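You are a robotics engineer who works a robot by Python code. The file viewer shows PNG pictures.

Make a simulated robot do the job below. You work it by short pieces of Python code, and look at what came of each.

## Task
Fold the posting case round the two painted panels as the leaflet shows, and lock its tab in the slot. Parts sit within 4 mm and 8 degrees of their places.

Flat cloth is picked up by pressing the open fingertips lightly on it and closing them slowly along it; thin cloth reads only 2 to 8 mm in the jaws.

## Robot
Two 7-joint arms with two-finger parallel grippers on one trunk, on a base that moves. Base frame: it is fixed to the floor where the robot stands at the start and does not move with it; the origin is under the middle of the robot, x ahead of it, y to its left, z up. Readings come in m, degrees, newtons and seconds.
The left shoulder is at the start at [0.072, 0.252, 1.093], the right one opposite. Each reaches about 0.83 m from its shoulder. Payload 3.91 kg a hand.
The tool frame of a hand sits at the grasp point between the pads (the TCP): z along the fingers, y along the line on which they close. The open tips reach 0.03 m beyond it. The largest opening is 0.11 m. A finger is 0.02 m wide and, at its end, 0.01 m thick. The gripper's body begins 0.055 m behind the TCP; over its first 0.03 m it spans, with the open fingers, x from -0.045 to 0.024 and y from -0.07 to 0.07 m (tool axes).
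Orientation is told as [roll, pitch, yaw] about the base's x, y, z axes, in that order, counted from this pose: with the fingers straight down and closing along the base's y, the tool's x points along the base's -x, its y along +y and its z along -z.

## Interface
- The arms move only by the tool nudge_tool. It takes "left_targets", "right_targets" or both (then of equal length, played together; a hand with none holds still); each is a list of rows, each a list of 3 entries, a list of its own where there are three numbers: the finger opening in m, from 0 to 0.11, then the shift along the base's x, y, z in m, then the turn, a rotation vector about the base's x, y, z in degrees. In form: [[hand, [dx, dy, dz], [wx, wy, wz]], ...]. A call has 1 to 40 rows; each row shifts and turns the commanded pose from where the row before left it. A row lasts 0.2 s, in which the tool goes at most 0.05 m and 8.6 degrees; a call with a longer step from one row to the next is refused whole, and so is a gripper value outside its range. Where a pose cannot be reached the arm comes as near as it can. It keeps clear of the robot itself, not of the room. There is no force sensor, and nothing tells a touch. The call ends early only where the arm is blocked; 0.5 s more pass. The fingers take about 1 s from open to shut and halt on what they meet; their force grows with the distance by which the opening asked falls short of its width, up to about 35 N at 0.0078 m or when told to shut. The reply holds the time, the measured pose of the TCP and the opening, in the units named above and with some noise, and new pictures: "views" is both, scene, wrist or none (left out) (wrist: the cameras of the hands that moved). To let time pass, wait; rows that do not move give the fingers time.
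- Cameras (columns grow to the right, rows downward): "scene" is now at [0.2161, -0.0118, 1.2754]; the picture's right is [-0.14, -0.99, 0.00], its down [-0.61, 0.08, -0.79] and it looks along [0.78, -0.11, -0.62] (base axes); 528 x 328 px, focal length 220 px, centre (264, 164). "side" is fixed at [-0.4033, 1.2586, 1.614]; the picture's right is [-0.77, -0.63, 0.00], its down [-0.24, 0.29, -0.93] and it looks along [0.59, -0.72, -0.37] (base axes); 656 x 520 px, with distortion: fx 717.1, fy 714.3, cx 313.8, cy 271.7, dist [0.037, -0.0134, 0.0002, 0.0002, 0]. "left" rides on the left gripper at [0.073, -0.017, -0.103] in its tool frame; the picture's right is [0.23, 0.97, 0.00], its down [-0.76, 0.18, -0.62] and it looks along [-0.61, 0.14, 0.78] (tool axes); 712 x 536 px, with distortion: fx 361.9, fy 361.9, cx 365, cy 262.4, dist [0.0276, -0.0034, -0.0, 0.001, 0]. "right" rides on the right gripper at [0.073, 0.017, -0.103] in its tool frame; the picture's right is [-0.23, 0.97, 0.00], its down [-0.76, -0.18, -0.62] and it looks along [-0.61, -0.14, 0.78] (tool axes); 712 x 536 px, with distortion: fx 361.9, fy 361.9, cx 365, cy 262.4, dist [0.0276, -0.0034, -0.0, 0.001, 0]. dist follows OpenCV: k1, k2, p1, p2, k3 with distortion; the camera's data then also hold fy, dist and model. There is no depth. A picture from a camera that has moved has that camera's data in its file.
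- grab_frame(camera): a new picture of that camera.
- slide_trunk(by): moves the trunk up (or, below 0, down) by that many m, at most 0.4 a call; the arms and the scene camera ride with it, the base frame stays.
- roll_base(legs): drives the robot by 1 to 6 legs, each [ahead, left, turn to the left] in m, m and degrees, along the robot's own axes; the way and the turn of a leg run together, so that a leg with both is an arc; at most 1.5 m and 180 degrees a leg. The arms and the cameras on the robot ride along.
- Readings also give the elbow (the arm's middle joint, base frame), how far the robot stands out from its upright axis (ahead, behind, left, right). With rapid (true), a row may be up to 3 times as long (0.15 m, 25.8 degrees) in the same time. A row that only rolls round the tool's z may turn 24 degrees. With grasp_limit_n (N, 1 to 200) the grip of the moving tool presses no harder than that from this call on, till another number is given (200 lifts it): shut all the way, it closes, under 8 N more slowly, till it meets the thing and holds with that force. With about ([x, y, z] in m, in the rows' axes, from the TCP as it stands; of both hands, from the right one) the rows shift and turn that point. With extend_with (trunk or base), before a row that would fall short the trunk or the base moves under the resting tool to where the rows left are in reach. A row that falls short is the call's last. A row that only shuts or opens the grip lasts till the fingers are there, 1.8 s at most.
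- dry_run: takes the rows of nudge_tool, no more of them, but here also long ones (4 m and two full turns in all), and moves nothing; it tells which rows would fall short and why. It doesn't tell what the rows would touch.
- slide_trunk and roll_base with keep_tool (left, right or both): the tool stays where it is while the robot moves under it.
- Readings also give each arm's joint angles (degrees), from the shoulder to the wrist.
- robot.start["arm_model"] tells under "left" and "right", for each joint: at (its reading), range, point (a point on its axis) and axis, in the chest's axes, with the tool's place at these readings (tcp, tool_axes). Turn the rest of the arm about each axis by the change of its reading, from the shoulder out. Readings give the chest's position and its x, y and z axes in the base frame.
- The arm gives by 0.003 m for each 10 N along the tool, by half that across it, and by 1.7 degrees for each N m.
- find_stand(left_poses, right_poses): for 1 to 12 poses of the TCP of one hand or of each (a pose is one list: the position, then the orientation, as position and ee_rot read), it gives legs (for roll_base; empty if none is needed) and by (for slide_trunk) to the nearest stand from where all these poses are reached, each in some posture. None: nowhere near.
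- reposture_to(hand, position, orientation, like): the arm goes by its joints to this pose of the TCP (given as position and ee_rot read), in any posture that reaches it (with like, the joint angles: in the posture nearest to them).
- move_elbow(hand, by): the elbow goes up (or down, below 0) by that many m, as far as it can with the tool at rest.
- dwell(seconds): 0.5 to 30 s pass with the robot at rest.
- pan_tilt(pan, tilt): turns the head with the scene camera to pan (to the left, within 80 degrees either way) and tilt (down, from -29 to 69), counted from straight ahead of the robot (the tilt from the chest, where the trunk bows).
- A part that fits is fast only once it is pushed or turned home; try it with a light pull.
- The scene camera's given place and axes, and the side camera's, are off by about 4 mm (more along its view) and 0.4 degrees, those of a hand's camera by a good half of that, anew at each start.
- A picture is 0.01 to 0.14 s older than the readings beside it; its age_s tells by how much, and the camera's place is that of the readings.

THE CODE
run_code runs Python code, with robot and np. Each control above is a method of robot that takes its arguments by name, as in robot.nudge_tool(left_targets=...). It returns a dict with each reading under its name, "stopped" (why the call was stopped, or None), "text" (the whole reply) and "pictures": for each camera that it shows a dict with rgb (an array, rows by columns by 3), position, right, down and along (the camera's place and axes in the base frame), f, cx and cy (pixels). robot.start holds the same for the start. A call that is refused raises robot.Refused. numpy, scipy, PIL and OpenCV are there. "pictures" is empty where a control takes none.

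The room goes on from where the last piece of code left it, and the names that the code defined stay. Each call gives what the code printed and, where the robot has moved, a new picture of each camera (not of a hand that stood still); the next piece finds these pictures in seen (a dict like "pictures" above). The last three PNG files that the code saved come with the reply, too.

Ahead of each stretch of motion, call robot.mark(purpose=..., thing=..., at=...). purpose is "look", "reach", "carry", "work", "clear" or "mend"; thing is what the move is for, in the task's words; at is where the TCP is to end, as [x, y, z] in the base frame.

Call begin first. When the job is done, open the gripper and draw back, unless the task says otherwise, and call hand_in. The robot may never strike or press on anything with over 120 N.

Request:
begin()

```text
The code runs in /workdir/runs/start0.
time_s: 0.0
left_position: [0.3621, 0.0467, 1.1559]
left_ee_rot: [0.0, 0.1, 0.0]
left_width: 0.11
left_joint angles: [137.5, 16.3, -62.2, 105.3, -63.0, 115.2, -80.7]
left_elbow: [0.3809, 0.3205, 1.2052]
right_position: [0.2798, -0.236, 1.161]
right_ee_rot: [0.0, -0.1, 0.0]
right_width: 0.1102
right_joint angles: [42.6, 145.9, 26.7, 129.0, -23.6, 80.3, -139.4]
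right_elbow: [0.0362, -0.4259, 1.3746]
trunk travel left (down, up): [-0.357, 0.157]
robot x, y, heading: [-0.0001, -0.0017, -0.2]
stands out: [0.45, 0.304, 0.387, 0.504]
chest position: [0.0551, -0.0001, 1.1024]
chest axes: [[0.8638, 0.0, -0.5038], [0.0, 1.0, 0.0], [0.5038, 0.0, 0.8638]]
head pan, tilt: [-7.8, 38.0]
at 0 s; pictures: scene, right, left, side
```

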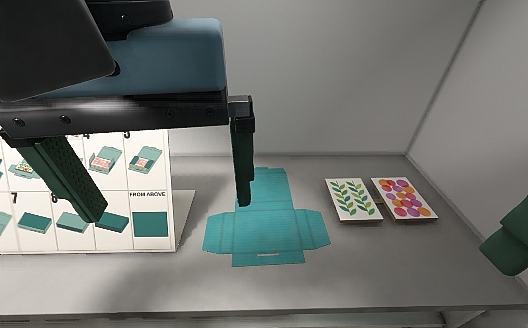

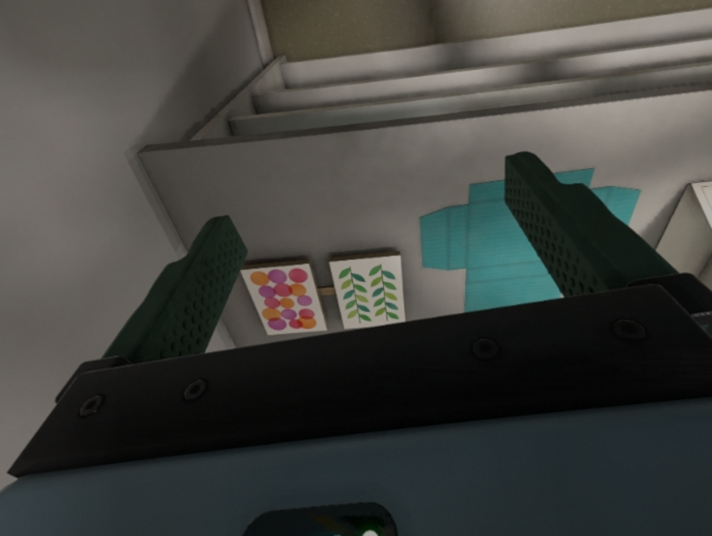

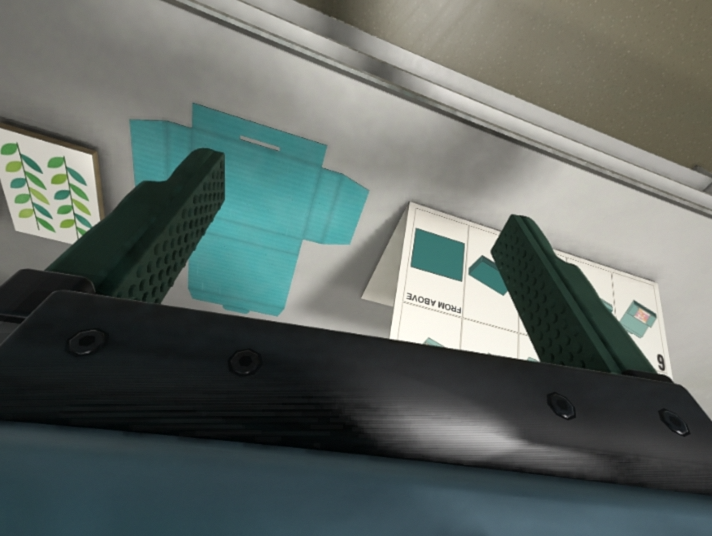

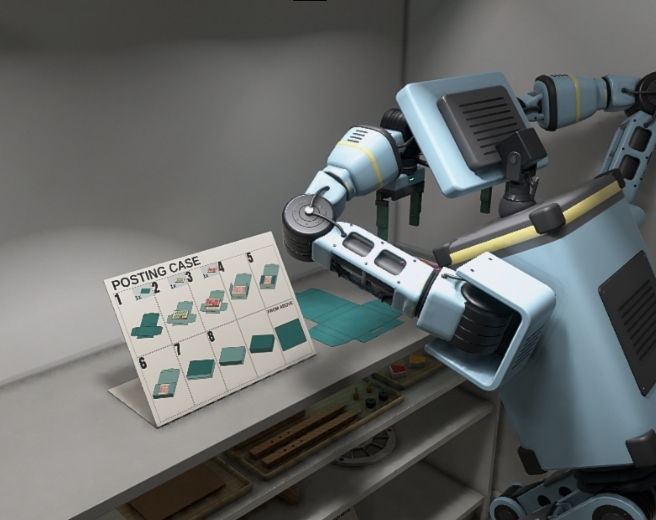

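```python
import numpy as np, cv2
from PIL import Image
print(robot.start.keys())
for k,v in robot.start.items():
    if k not in('pictures','text'): print(k,v)
P=robot.start['pictures']
for k,v in P.items():
    print(k,{a:(b if a!='rgb' else b.shape) for a,b in v.items()})
def up(img,box,s,name):
    x0,y0,x1,y1=box
    c=img[y0:y1,x0:x1]
    c=cv2.resize(c,None,fx=s,fy=s,interpolation=cv2.INTER_CUBIC)
    Image.fromarray(c).save(name)
up(P['side']['rgb'],(95,220,330,435),5,'a.png')
up(P['scene']['rgb'],(0,120,270,280),5,'b.png')
up(P['scene']['rgb'],(190,140,460,290),5,'c.png')
```

```text
dict_keys(['stopped', 'text', 'time_s', 'left_position', 'left_ee_rot', 'left_width', 'left_joint angles', 'left_elbow', 'right_position', 'right_ee_rot', 'right_width', 'right_joint angles', 'right_elbow', 'trunk travel left (down, up)', 'robot x, y, heading', 'stands out', 'chest position', 'chest axes', 'head pan, tilt', 'pictures', 'arm_model'])
stopped None
time_s 0.0
left_position [0.3621, 0.0467, 1.1559]
left_ee_rot [0.0, 0.1, 0.0]
left_width 0.11
left_joint angles [137.5, 16.3, -62.2, 105.3, -63.0, 115.2, -80.7]
left_elbow [0.3809, 0.3205, 1.2052]
right_position [0.2798, -0.236, 1.161]
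right_ee_rot [0.0, -0.1, 0.0]
right_width 0.1102
right_joint angles [42.6, 145.9, 26.7, 129.0, -23.6, 80.3, -139.4]
right_elbow [0.0362, -0.4259, 1.3746]
trunk travel left (down, up) [-0.357, 0.157]
robot x, y, heading [-0.0001, -0.0017, -0.2]
stands out [0.45, 0.304, 0.387, 0.504]
chest position [0.0551, -0.0001, 1.1024]
chest axes [[0.8638, 0.0, -0.5038], [0.0, 1.0, 0.0], [0.5038, 0.0, 0.8638]]
head pan, tilt [-7.8, 38.0]
arm_model {'left': {'at': [137.46, 16.32, -62.22, 105.32, -63.03, 115.16, -80.71], 'range': [[-66.0, 170.0], [-23.0, 147.0], [-147.0, 147.0], [2.0, 144.0], [-164.0, 164.0], [-115.0, 115.0], [-172.0, 172.0]], 'point': [[0.02, 0.182, 0.0], [0.02, 0.252, 0.0], [0.0848, 0.2801, 0.0706], [0.2307, 0.3201, 0.2503], [0.2146, 0.2337, 0.3036], [0.1435, 0.0471, 0.365], [0.1712, 0.0471, 0.3175]], 'axis': [[0.0, -1.0, 0.0], [-0.7368, 0.0, 0.6761], [-0.6489, -0.281, -0.7071], [0.7404, -0.4473, -0.5017], [0.3405, 0.8931, -0.2939], [0.8523, -0.1612, 0.4976], [-0.5041, 0.0004, 0.8636]], 'slides': [False, False, False, False, False, False, False], 'tcp': [0.2393, 0.047, 0.2009], 'tool_axes': [[-0.8636, -0.0002, -0.5041], [0.0, 1.0, -0.0004], [0.5041, -0.0004, -0.8636]]}, 'right': {'at': [42.6, 145.86, 26.68, 128.97, -23.55, 80.3, -139.38], 'range': [[-66.0, 170.0], [-23.0, 147.0], [-147.0, 147.0], [2.0, 144.0], [-164.0, 164.0], [-115.0, 115.0], [-172.0, 172.0]], 'point': [[0.02, -0.182, 0.0], [0.02, -0.252, 0.0], [-0.0359, -0.308, 0.0608], [-0.1518, -0.4276, 0.2265], [-0.0838, -0.3706, 0.2783], [0.0689, -0.2365, 0.3266], [0.0966, -0.2365, 0.2791]], 'axis': [[0.0, -1.0, 0.0], [-0.7361, 0.0, -0.6769], [-0.5602, -0.5612, 0.6092], [-0.6699, 0.7396, 0.0653], [0.7311, 0.6418, 0.2313], [-0.5625, 0.7589, -0.328], [0.5037, 0.0, -0.8639]], 'slides': [False, False, False, False,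 False, False, False], 'tcp': [0.1646, -0.2365, 0.1625], 'tool_axes': [[-0.8639, -0.0002, -0.5037], [-0.0001, 1.0, -0.0001], [0.5037, 0.0, -0.8639]]}}
scene {'position': array([ 0.2161, -0.0118,  1.2754]), 'right': array([-0.1353, -0.9908,  0.    ]), 'down': array([-0.6104,  0.0834, -0.7877]), 'along': array([ 0.7804, -0.1066, -0.6161]), 'f': 219.7, 'cx': 264.0, 'cy': 164.0, 'age_s': 0.038, 'rgb': (328, 528, 3)}
right {'position': array([ 0.2051, -0.2202,  1.2627]), 'right': array([ 2.267e-01,  9.740e-01, -1.000e-04]), 'down': array([ 0.7616, -0.1771,  0.6233]), 'along': array([ 0.607 , -0.1414, -0.782 ]), 'f': 361.9, 'cx': 365.0, 'cy': 262.4, 'fy': 361.9, 'dist': array([ 0.0276, -0.0034, -0.    ,  0.001 ,  0.    ]), 'model': 'radial', 'age_s': 0.044, 'rgb': (536, 712, 3)}
left {'position': array([0.2889, 0.0302, 1.259 ]), 'right': array([-2.283e-01,  9.736e-01, -5.000e-04]), 'down': array([0.7606, 0.1787, 0.6242]), 'along': array([ 0.6078,  0.1422, -0.7812]), 'f': 361.9, 'cx': 365.0, 'cy': 262.4, 'fy': 361.9, 'dist': array([ 0.0276, -0.0034, -0.    ,  0.001 ,  0.    ]), 'model': 'radial', 'age_s': 0.032, 'rgb': (536, 712, 3)}
side {'position': array([-0.4033,  1.2586,  1.614 ]), 'right': array([-0.7732, -0.6342,  0.    ]), 'down': array([-0.2361,  0.2878, -0.9281]), 'along': array([ 0.5886, -0.7176, -0.3723]), 'f': 717.1, 'cx': 313.8, 'cy': 271.7, 'fy': 714.3, 'dist': array([ 0.037 , -0.0134,  0.0002,  0.0002,  0.    ]), 'model': 'radial', 'age_s': 0.039, 'rgb': (520, 656, 3)}
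at 0 s; pictures: a.png, b.png, c.png
```

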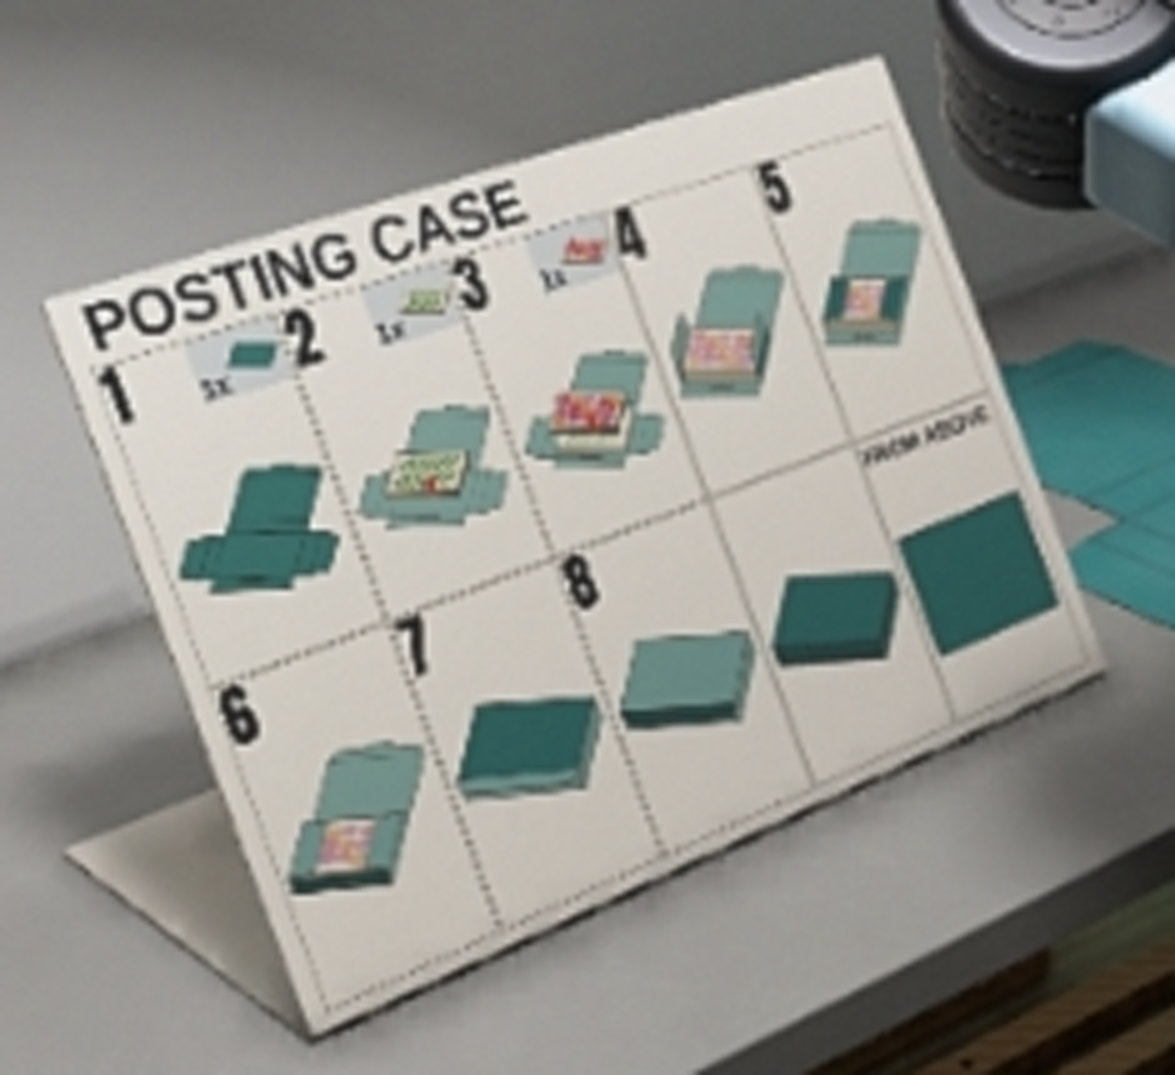

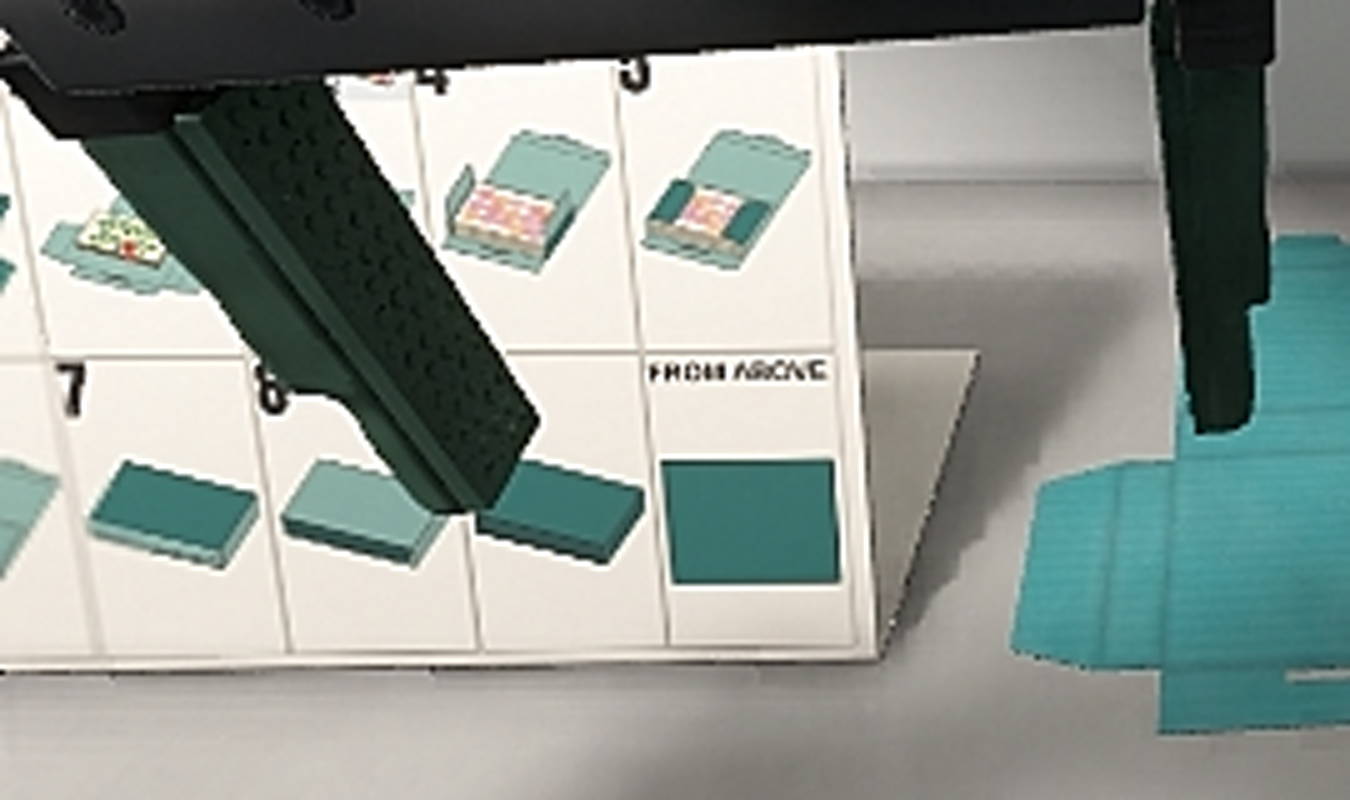

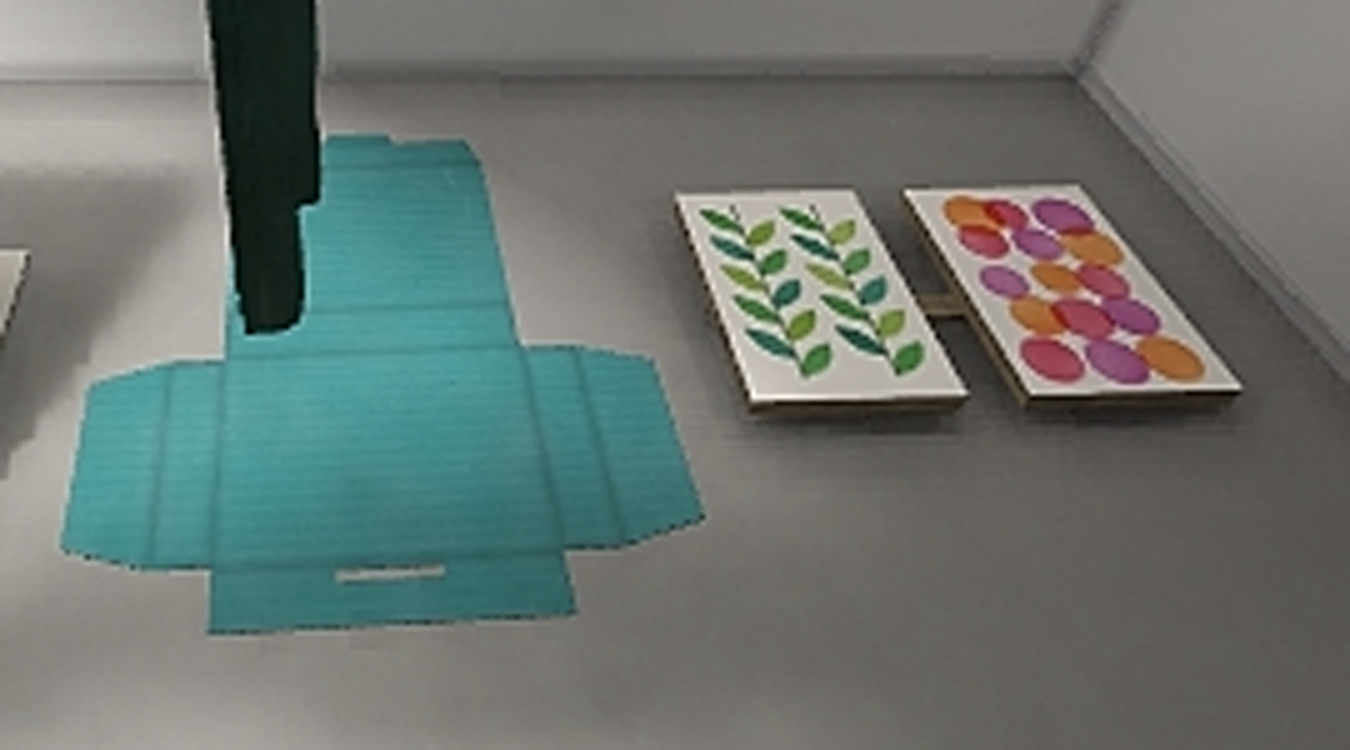

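```python
def avg(cam,n=8):
    fr=[robot.grab_frame(camera=cam) for i in range(n)]
    return fr
r=robot.grab_frame(camera='side'); print(r.keys())
def getpic(r,cam):
    return r['pictures'][cam] if 'pictures' in r else r
def avg(cam,n=8):
    ps=[getpic(robot.grab_frame(camera=cam),cam) for i in range(n)]
    p=dict(ps[-1]); p['rgb']=np.mean([q['rgb'].astype(float) for q in ps],0).round().astype(np.uint8)
    for k in('position','right','down','along'): p[k]=np.mean([q[k] for q in ps],0)
    return p
S0={c:avg(c) for c in('side','scene','left','right')}
up(S0['side']['rgb'],(120,250,300,360),8,'a.png')
up(S0['left']['rgb'],(110,80,400,330),5,'b.png')
up(S0['right']['rgb'],(220,150,660,350),3,'c.png')
print(r.get('time_s'))
```

```text
dict_keys(['stopped', 'text', 'taken', 'pictures'])
None
at 0 s; pictures: a.png, b.png, c.png
```

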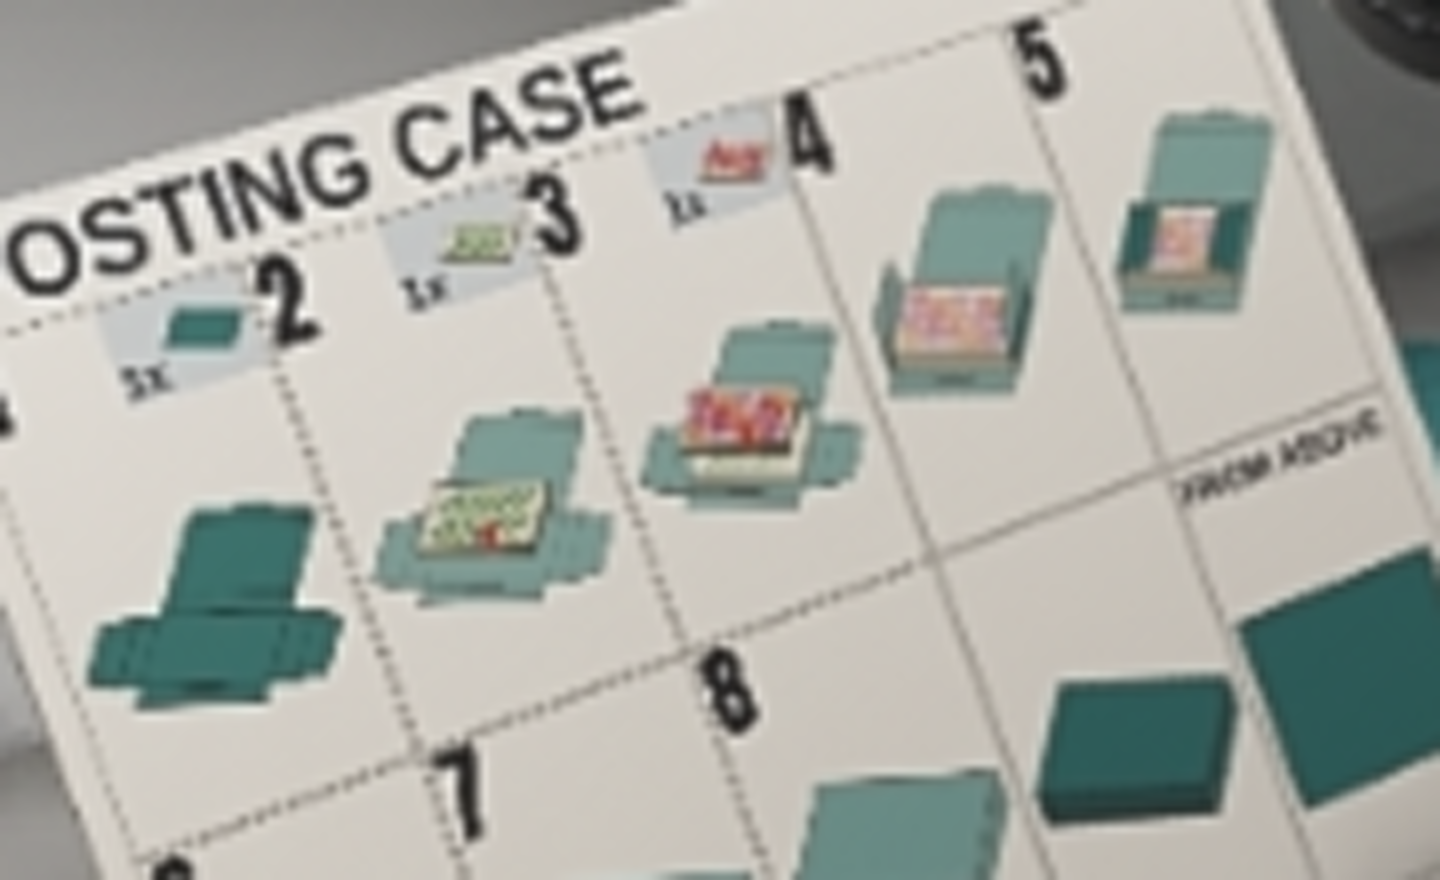

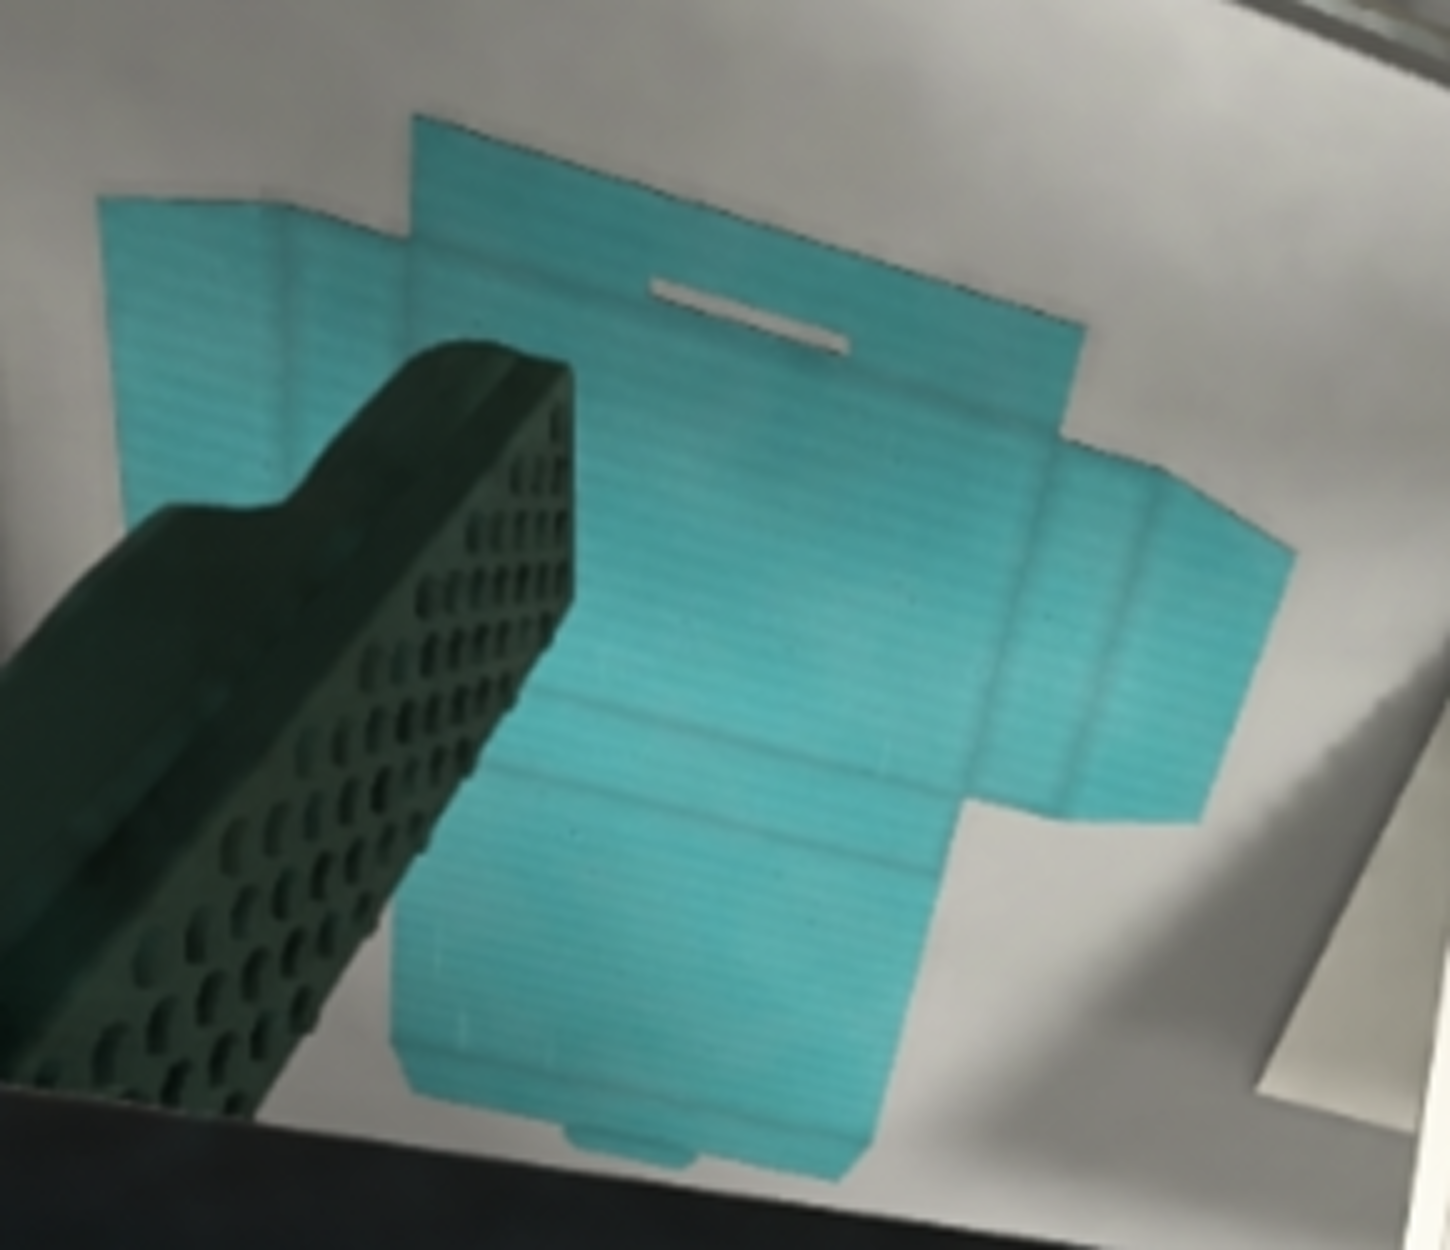

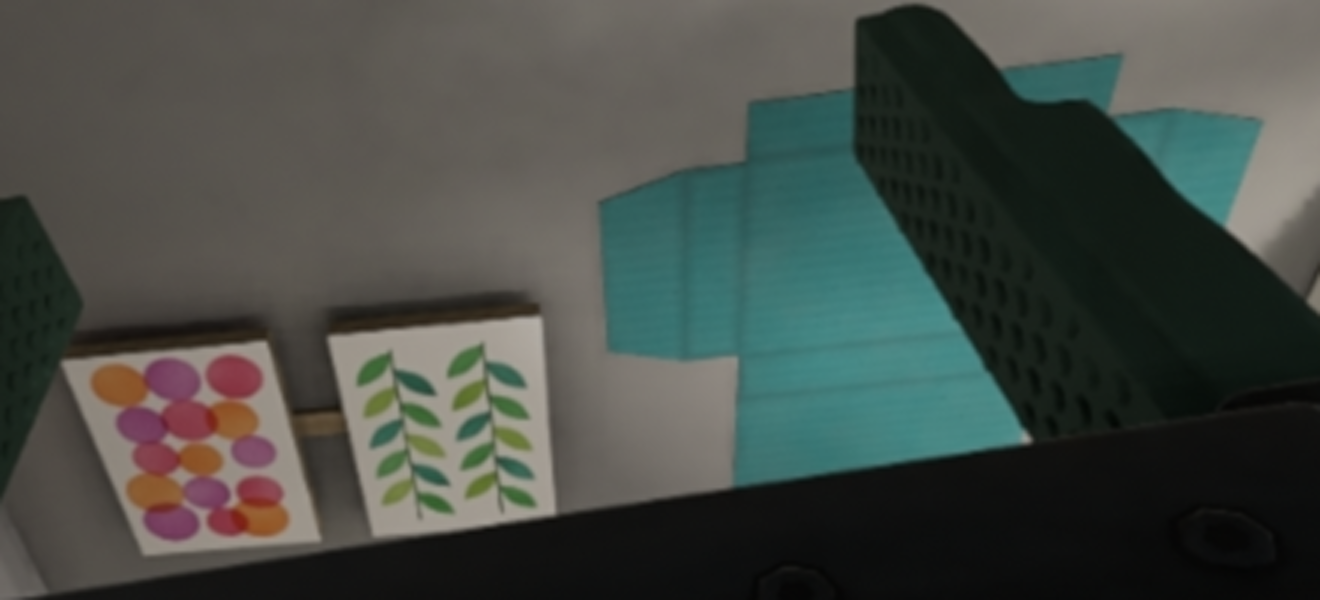

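```python
def K(p): return np.array([[p['f'],0,p['cx']],[0,p.get('fy',p['f']),p['cy']],[0,0,1.]])
def D(p): return np.array(p.get('dist',np.zeros(5)),float)
def Rm(p):
    R=np.array([p['right'],p['down'],p['along']],float)
    u,s,vt=np.linalg.svd(R); return u@vt
def ray(p,uv):
    n=cv2.undistortPoints(np.array([[uv]],float),K(p),D(p))[0,0]
    d=Rm(p).T@np.array([n[0],n[1],1]); return d/np.linalg.norm(d)
def proj(p,X):
    X=np.atleast_2d(np.array(X,float)); c=(X-p['position'])@Rm(p).T
    return cv2.projectPoints(c,np.zeros(3),np.zeros(3),K(p),D(p))[0][:,0]
def onz(p,uv,z):
    d=ray(p,uv); o=np.array(p['position']); return o+d*(z-o[2])/d[2]
def tri(obs):
    A=np.zeros((3,3));b=np.zeros(3)
    for p,uv in obs:
        d=ray(p,uv);M=np.eye(3)-np.outer(d,d);A+=M;b+=M@p['position']
    X=np.linalg.solve(A,b)
    return X,[np.round(proj(p,X)[0]-uv,1) for p,uv in obs]
def U(box,s,x,y): return (box[0]+(x+.5)/s-.5, box[1]+(y+.5)/s-.5)
np.set_printoptions(precision=4,suppress=True,linewidth=150)
L=lambda x,y:(S0['left'],U((110,80),5,x,y))
Rr=lambda x,y:(S0['right'],U((220,150),3,x,y))
Sc=lambda x,y:(S0['scene'],U((190,140),5,x,y))
pts={'frontR':[L(414,114),Rr(748,101),Sc(577,612)],
'frontL':[L(1087,325),Rr(1123,53),Sc(208,634)],
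'RflapF':[L(97,197),Rr(599,203),Sc(705,517)],
'LflapF':[L(1297,551),Rr(1263,121),Sc(62,549)],
'LflapB':[L(1201,822),Sc(90,384)],
'RflapB':[Rr(608,351),Sc(655,358)],
'baseFR':[L(408,239),Rr(746,163),Sc(565,549)],
'baseBR':[Rr(738,356),Sc(521,346)],
'baseBL':[L(962,797),Sc(225,360)],
'leafFL':[Rr(541,316),Sc(752,400)],
'leafFR':[Rr(328,335),Sc(966,394)],
'leafBR':[Rr(373,536),Sc(855,190)],
'cirFL':[Rr(266,341),Sc(1028,395)],
'cirFR':[Rr(62,361),Sc(1242,391)],
'cirBL':[Rr(320,541),Sc(905,188)],
'cirBR':[Rr(143,555),Sc(1078,185)]}
for k,o in pts.items(): print(k,*tri(o))
up(S0['side']['rgb'],(280,270,420,360),8,'a.png')
up(S0['left']['rgb'],(0,100,140,260),7,'b.png')
```

```text
frontR [ 0.4487 -0.1346  0.8165] [array([ 1.4, -0.5]), array([ 0. , -1.7]), array([ 0.5, -1.7])]
frontL [0.4631 0.0237 0.8133] [array([1.3, 0.2]), array([ 0.4, -3.1]), array([ 1. , -2.1])]
RflapF [ 0.4842 -0.206   0.8189] [array([ 1.7, -0.5]), array([ 0. , -1.8]), array([ 0.5, -1.8])]
LflapF [0.5126 0.0895 0.812 ] [array([1. , 0.4]), array([ 0.5, -3.1]), array([ 1. , -1.8])]
LflapB [0.6054 0.0831 0.811 ] [array([ 1.7, -1. ]), array([ 0.8, -0.8])]
RflapB [ 0.5783 -0.2139  0.8159] [array([-0.1, -1.3]), array([-0. , -0.8])]
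baseFR [ 0.4779 -0.1373  0.8183] [array([ 1.3, -0.2]), array([ 0.1, -2.4]), array([ 0.5, -1.9])]
baseBR [ 0.6009 -0.1465  0.8109] [array([-0.1, -1.7]), array([-0., -1.])]
baseBL [0.608  0.0117 0.8166] [array([ 1.9, -1.4]), array([ 0.8, -1.1])]
leafFL [ 0.5307 -0.2432  0.8367] [array([-0.1, -1.7]), array([-0.1, -1.1])]
leafFR [ 0.5188 -0.3487  0.8372] [array([-0.1, -1.3]), array([-0.1, -0.8])]
leafBR [ 0.6668 -0.3654  0.8391] [array([-0., -1.]), array([-0. , -0.6])]
cirFL [ 0.516  -0.3805  0.8355] [array([-0.1, -1.7]), array([-0.2, -1. ])]
cirFR [ 0.5012 -0.4826  0.8401] [array([-0.1, -1.9]), array([-0.2, -1.2])]
cirBL [ 0.6661 -0.3975  0.8373] [array([-0. , -0.9]), array([-0. , -0.5])]
cirBR [ 0.656  -0.5044  0.8356] [array([-0. , -0.8]), array([-0. , -0.5])]
at 0 s; pictures: a.png, b.png
```

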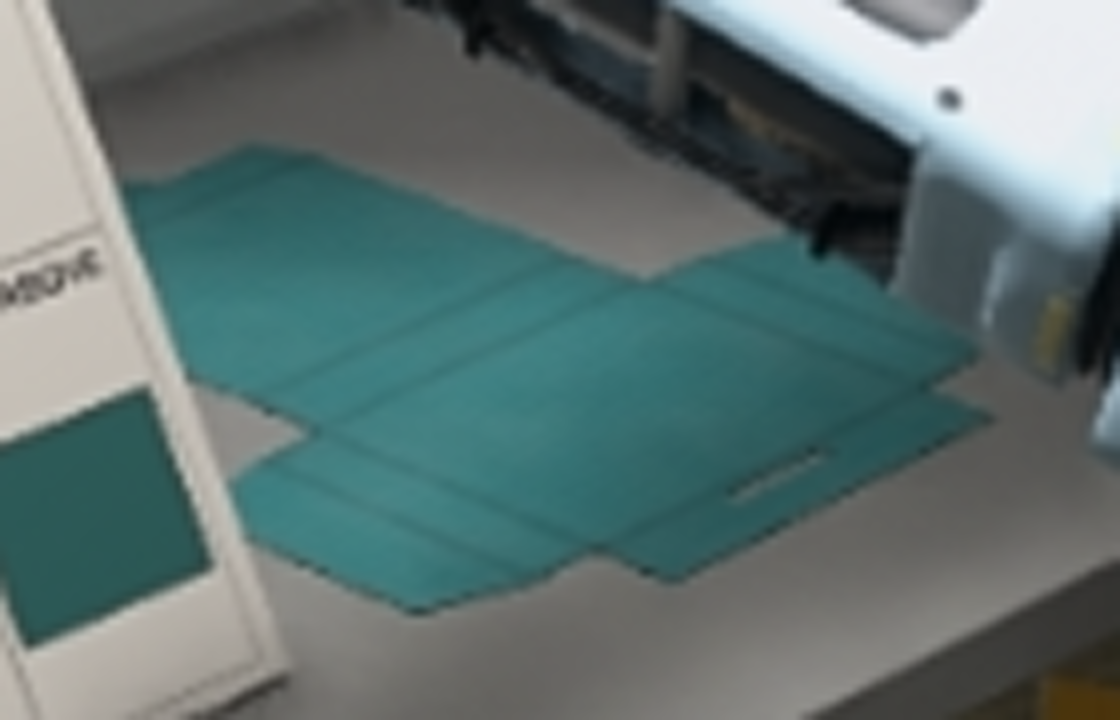

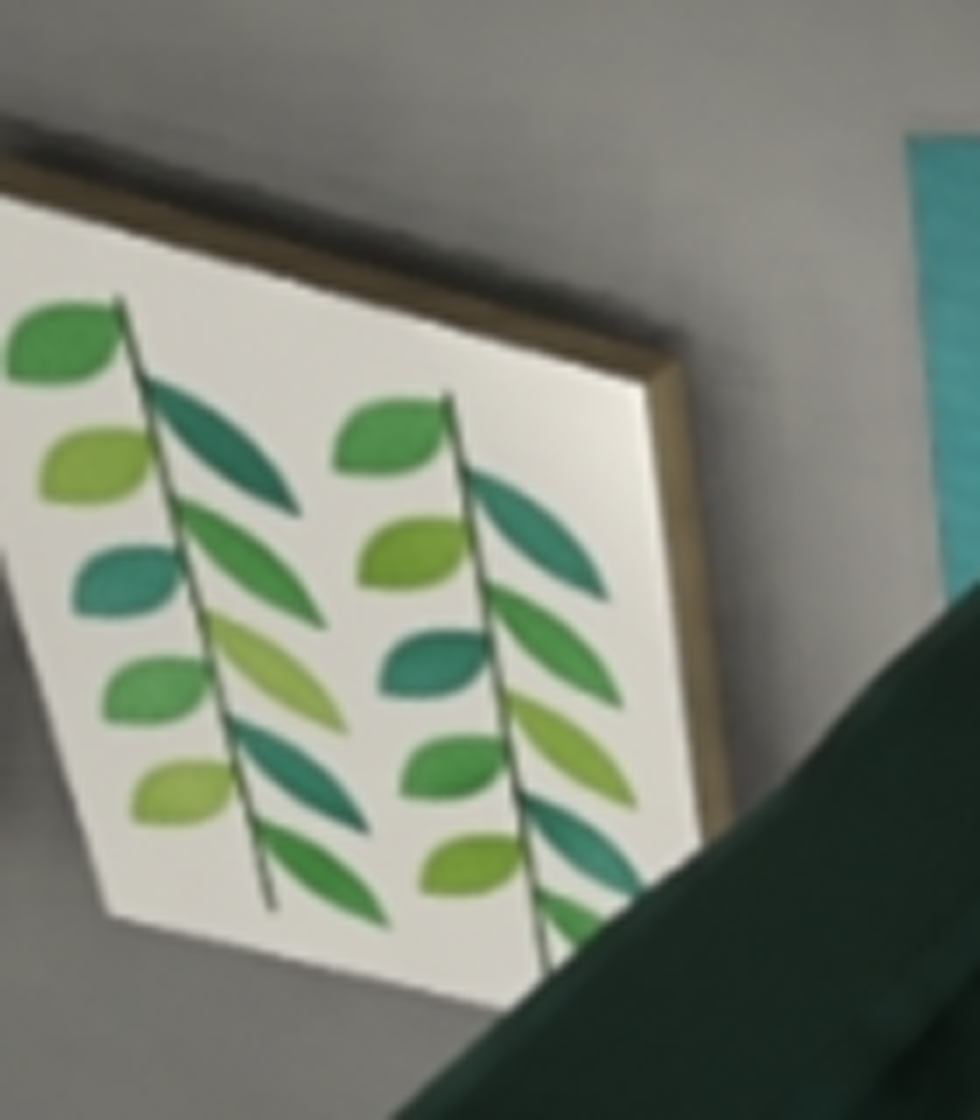

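```python
up(S0['scene']['rgb'],(315,168,450,232),11,'a.png')
g=S0['right']['rgb']; g=(255*(g/255.)**0.6).astype(np.uint8)
up(g,(230,235,420,345),8,'b.png')
up(S0['scene']['rgb'],(195,160,340,275),10,'c.png')
```

```text
at 0 s; pictures: a.png, b.png, c.png
```

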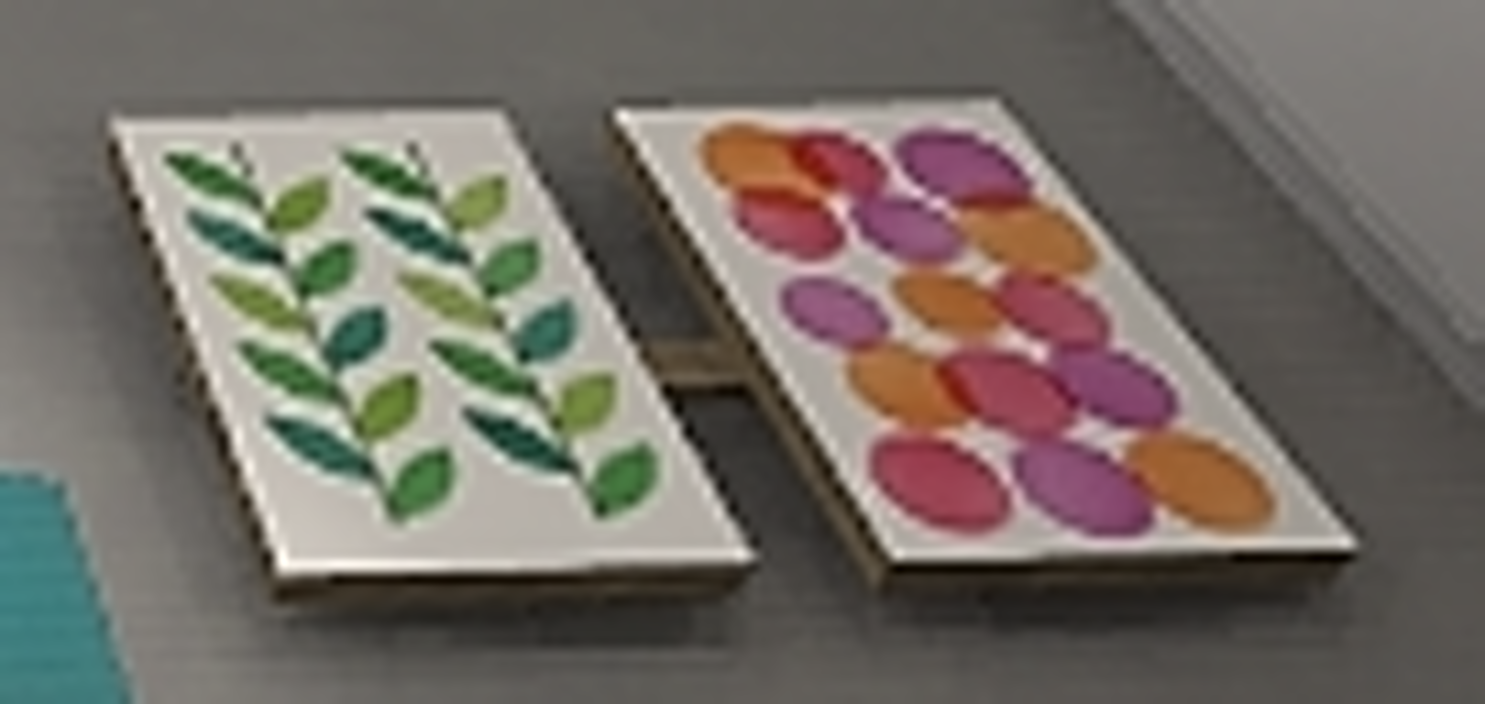

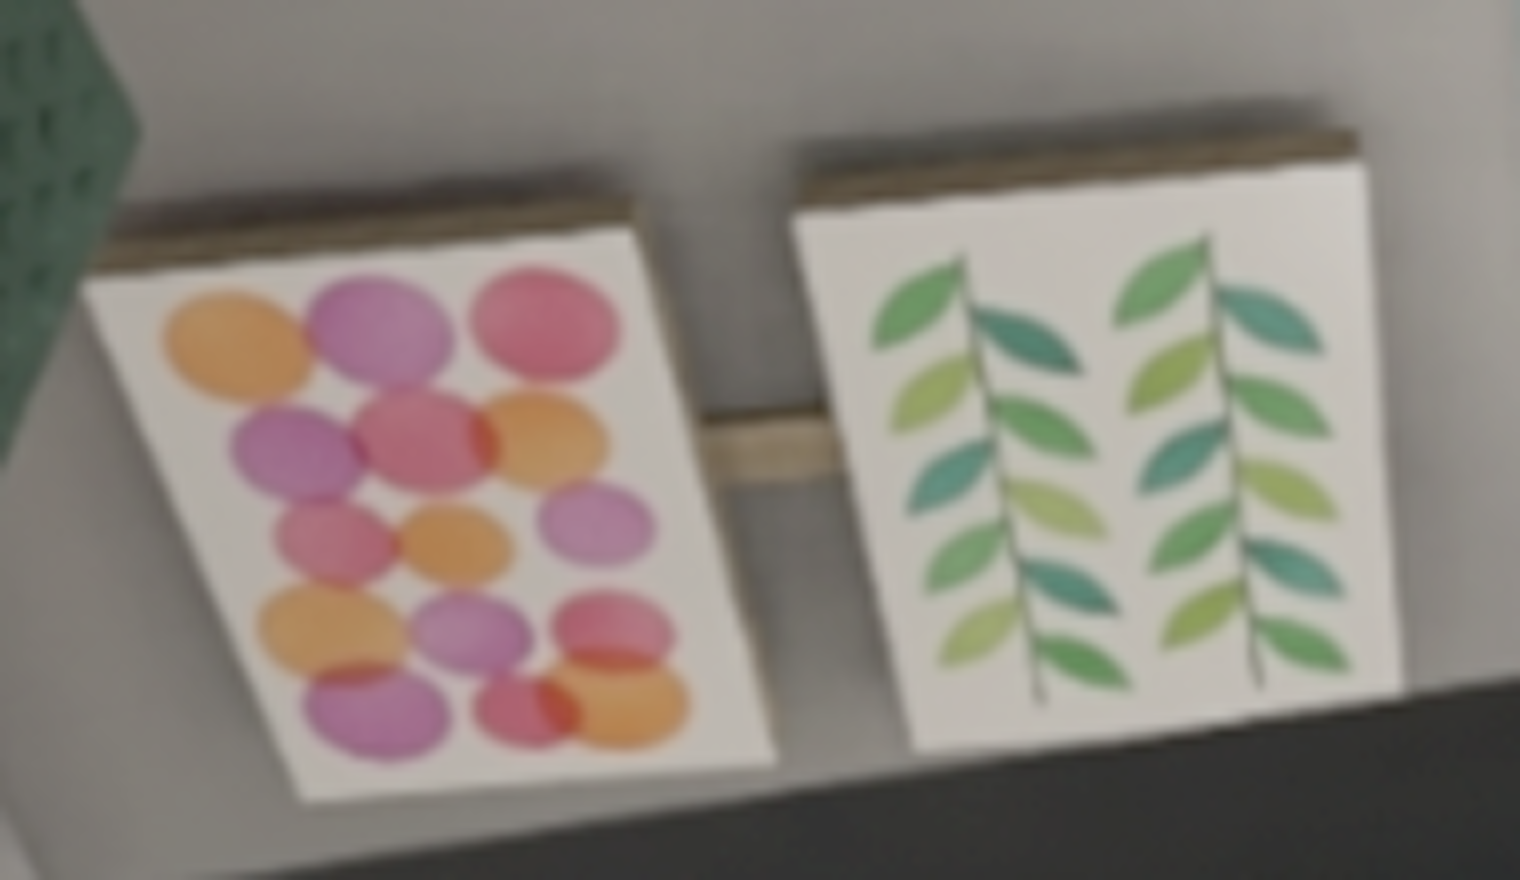

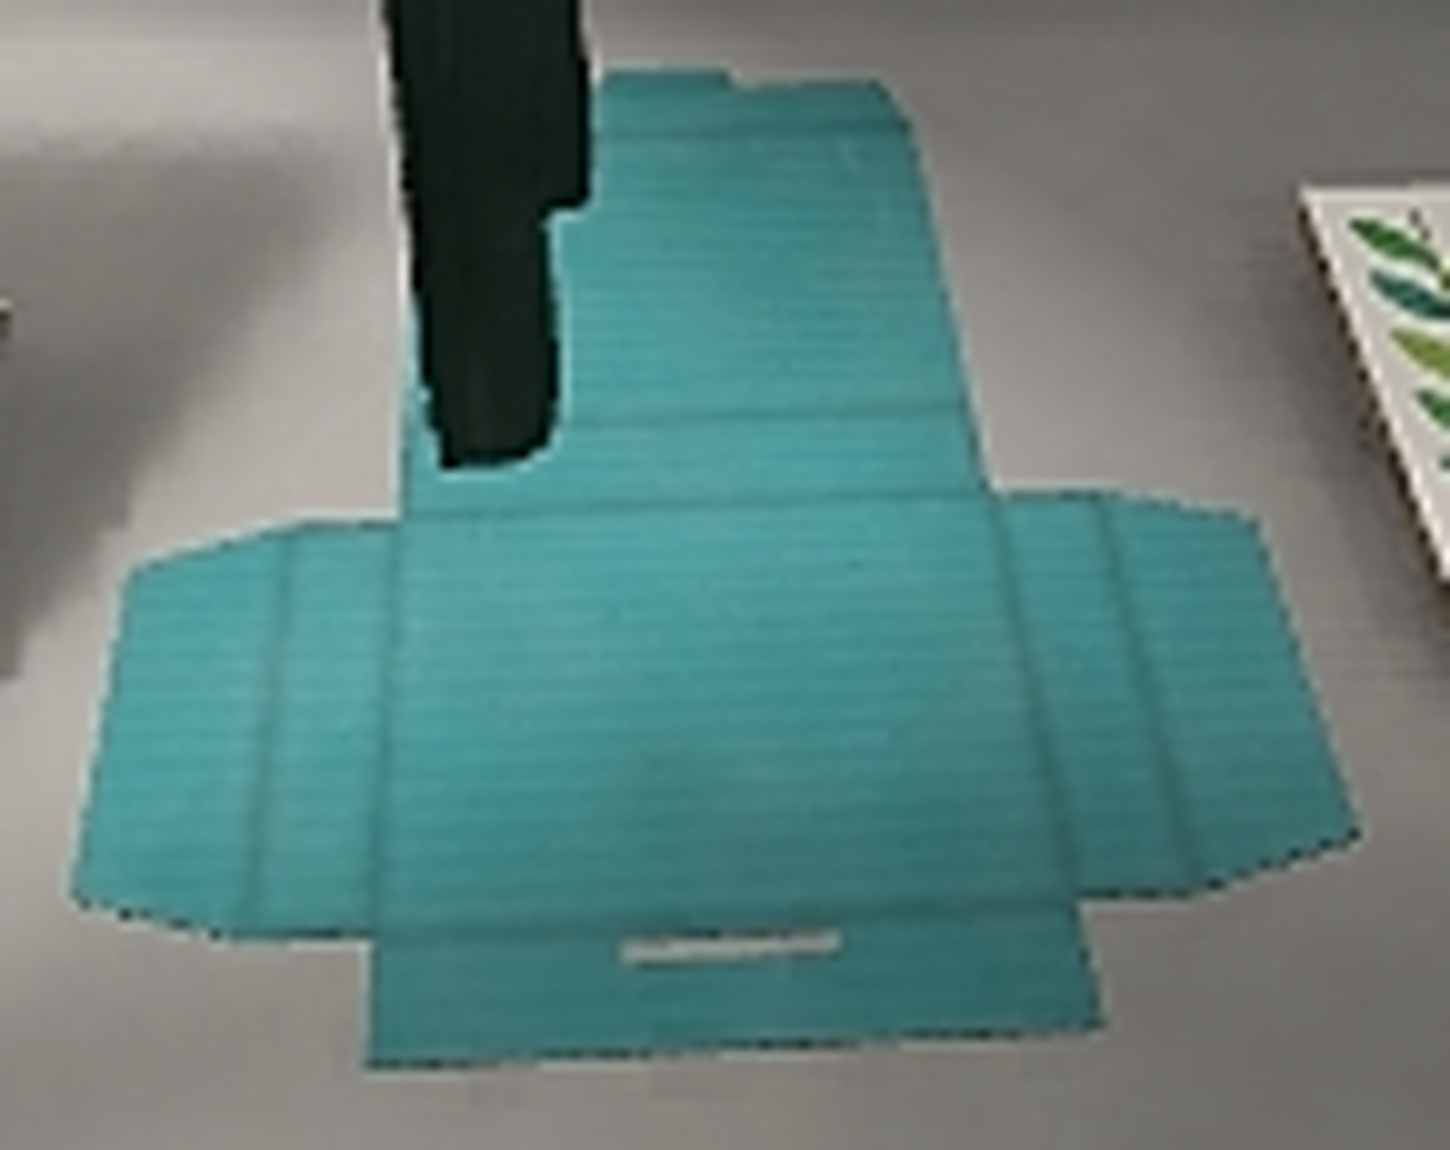

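```python
from scipy.optimize import least_squares
from scipy.spatial.transform import Rotation as Rot
l=lambda x,y:('left',U((110,80),5,x,y))
l2=lambda x,y:('left',U((0,100),7,x,y))
r_=lambda x,y:('right',U((220,150),3,x,y))
r2=lambda x,y:('right',U((230,235),8,x,y))
sc=lambda x,y:('scene',U((195,160),10,x,y))
s2=lambda x,y:('scene',U((315,168),11,x,y))
sd=lambda x,y:('side',U((280,270),8,x,y))
flat={'frontR':[l(413,114),r_(748,101),sc(1105,1027),sd(998,416)],
'frontL':[l(1087,325),r_(1123,53),sc(366,1070),sd(675,583)],
'RflapF':[l(97,197),r_(599,203),sc(1362,836),sd(982,355)],
'LflapF':[l(1297,551),r_(1263,121),sc(71,902),sd(419,614)],
'LflapB':[l(1201,822),sc(129,574)],
'RflapB':[r_(608,351),sc(1259,518)],
'baseFR':[l(408,239),r_(746,163),sc(1080,900),sd(927,390)],
'baseFL':[l(1060,436),sc(372,938),sd(598,550)],
'baseBR':[r_(738,356),sc(990,492),sd(645,281)],
'baseBL':[l(962,797),sc(400,520),sd(307,431)],
'lidR':[l(391,1040),sc(912,124),sd(322,155)],
'lidR2':[l(412,1088),sc(882,82),sd(252,143)],
'lidL':[l(873,1143)],'lidL2':[l(838,1182)],
'backL':[l(940,877),sd(262,402)],'backR':[sc(970,400),sd(573,254)],
'slotR':[l(650,295),sc(840,930)],'slotR2':[l(652,277),sc(841,949)],'slotL':[l(849,356),sc(622,942)],'slotL2':[l(850,338),sc(621,963)],
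'RwF':[l(284,203),sc(1197,894)],'LwF':[l(1163,467),sc(245,939)],'LwB':[l(1066,820),sc(288,527)],'RwB':[r_(686,360),sc(1102,492)],
'tabR0':[l(563,1124),sc(737,88)],'tabR1':[l(578,1149)],'tabL0':[l(699,1154)],'tabL1':[l(686,1170)]}
top={'leafFL':[r2(1365,161),s2(279,574),l2(645,383)],'leafFR':[r2(793,214),s2(756,560)],'leafBR':[r2(914,752),s2(503,111),l2(107,914)],'leafBL':[s2(112,118)],
'cirFL':[r2(632,229),s2(888,561)],'cirFR':[r2(80,283),s2(1358,546)],'cirBL':[r2(777,762),s2(612,107)],'cirBR':[r2(300,802),s2(997,98)]}
cams=['scene','left','right','side']; sig={'scene':(.003,.3),'side':(.003,.3),'left':(.0017,.17),'right':(.0017,.17)}
def adj(p,d):
    # d: shift (camera axes), rotvec (camera axes)
    q=dict(p);R=Rm(p);q['position']=p['position']+R.T@d[:3]
    R2=Rot.from_rotvec(d[3:]).as_matrix().T@R
    q['right'],q['down'],q['along']=R2;return q
names=list(flat)+list(top)
x0=[0]*24+[.812,.836]
for n in names:
    c,uv=(flat.get(n) or top[n])[0]; x0+=list(onz(S0[c],uv,.812 if n in flat else .836)[:2])
def res(x):
    C={c:adj(S0[c],x[6*i:6*i+6]) for i,c in enumerate(cams)};r=[]
    for i,c in enumerate(cams):
        r+=list(x[6*i:6*i+3]/sig[c][0])+list(x[6*i+3:6*i+6]/np.radians(sig[c][1]))
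    for j,n in enumerate(names):
        X=[x[26+2*j],x[27+2*j],x[24] if n in flat else x[25]]
        for c,uv in (flat.get(n) or top[n]): r+=list((proj(C[c],X)[0]-uv)/.35)
    return np.array(r)
so=least_squares(res,x0,x_scale=1e-3);x=so.x
cov=np.linalg.inv(so.jac.T@so.jac);sdv=np.sqrt(np.diag(cov))
print('rms',np.sqrt(np.mean(so.fun**2)),x[24:26],sdv[24:30])
CAL={c:x[6*i:6*i+6] for i,c in enumerate(cams)}
for c in cams: print(c,CAL[c][:3]*1000,np.degrees(CAL[c][3:]))
W={n:x[26+2*j:28+2*j] for j,n in enumerate(names)}
cb=np.mean([W[k] for k in('baseFR','baseFL','baseBR','baseBL')],0)
v=(W['frontL']-W['frontR'])+(W['LflapF']-W['RflapF'])+(W['LflapB']-W['RflapB']);th=np.arctan2(-v[0],v[1]);print(cb,np.degrees(th))
R2=np.array([[np.cos(th),-np.sin(th)],[np.sin(th),np.cos(th)]])
for n in names: print(n,W[n],((W[n]-cb)@R2*1000).round(1))
for a in('leaf','cir'):
    q=[W[a+k] for k in('FL','FR','BR','BL')]
    print(a,np.mean(q,0),[np.linalg.norm(q[i]-q[(i+1)%4]).round(4) for i in range(4)],np.degrees(np.arctan2(*(q[3]+q[2]-q[0]-q[1])[::-1])))
```

```text
rms 1.4711023756944883 [0.8341 0.8562] [0.002  0.0023 0.0016 0.0015 0.0016 0.0014]
scene [ 1.4232 -3.1099  5.3165] [0.0464 0.3096 0.069 ]
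left [-2.7772 -2.7987  0.6824] [-0.0148  0.0233 -0.0246]
right [ 2.6331 -0.5406 -2.8019] [ 0.0604  0.2927 -0.2254]
side [-3.2399 -1.8325 -1.2061] [-0.0574  0.2491 -0.9036]
[ 0.533  -0.0634] -4.608291533220589
frontR [ 0.441  -0.1322] [-86.2 -76. ]
frontL [0.4533 0.0193] [-86.1  76. ]
RflapF [ 0.4769 -0.2008] [ -44.8 -141.5]
LflapF [0.4994 0.0818] [-45.2 142. ]
LflapB [0.5886 0.0752] [ 44.3 142.6]
RflapB [ 0.5654 -0.2085] [  44.  -142.1]
baseFR [ 0.4698 -0.135 ] [-57.2 -76.5]
baseFL [0.4821 0.0176] [-57.2  76.6]
baseBR [ 0.5833 -0.1441] [ 56.7 -76.4]
baseBL [0.5967 0.008 ] [57.7 76.3]
lidR [ 0.73   -0.1561] [203.8 -76.6]
lidR2 [ 0.752  -0.1507] [225.3 -69.4]
lidL [ 0.7423 -0.0041] [203.9  75.9]
lidL2 [ 0.7639 -0.0139] [226.2  67.9]
backL [0.6248 0.0042] [86.1 74.8]
backR [ 0.6151 -0.1472] [ 88.6 -77. ]
slotR [ 0.47   -0.0811] [-61.3 -22.8]
slotR2 [ 0.4656 -0.0807] [-65.7 -22.7]
slotL [ 0.4738 -0.0347] [-61.2  23.8]
slotL2 [ 0.4693 -0.0346] [-65.8  23.5]
RwF [ 0.468  -0.1611] [ -57.  -102.6]
LwF [0.4846 0.0441] [-56.8 103.2]
LwB [0.5971 0.0371] [ 55.8 105.3]
RwB [ 0.5798 -0.1705] [  55.3 -103. ]
tabR0 [ 0.7564 -0.1039] [226.  -22.5]
tabR1 [ 0.7674 -0.0991] [236.5 -16.8]
tabL0 [ 0.7607 -0.06  ] [226.8  21.6]
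tabL1 [ 0.7696 -0.064 ] [235.9  18.4]
leafFL [ 0.5181 -0.2365] [  -0.9 -173.8]
leafFR [ 0.5072 -0.3387] [  -3.6 -276.5]
leafBR [ 0.6515 -0.3549] [ 141.6 -281. ]
leafBL [ 0.6629 -0.2529] [ 144.7 -178.5]
cirFL [ 0.5039 -0.3677] [  -4.6 -305.7]
cirFR [ 0.4935 -0.47  ] [  -6.7 -408.5]
cirBL [ 0.6483 -0.3836] [ 140.7 -309.9]
cirBR [ 0.6379 -0.4863] [ 138.5 -413.1]
leaf [ 0.5849 -0.2958] [np.float64(0.1028), np.float64(0.1452), np.float64(0.1026), np.float64(0.1457)] -6.415216408659363
cir [ 0.5709 -0.4269] [np.float64(0.1028), np.float64(0.1452), np.float64(0.1032), np.float64(0.1453)] -6.35527383481444
at 0 s; pictures: none, as the robot has not moved
```

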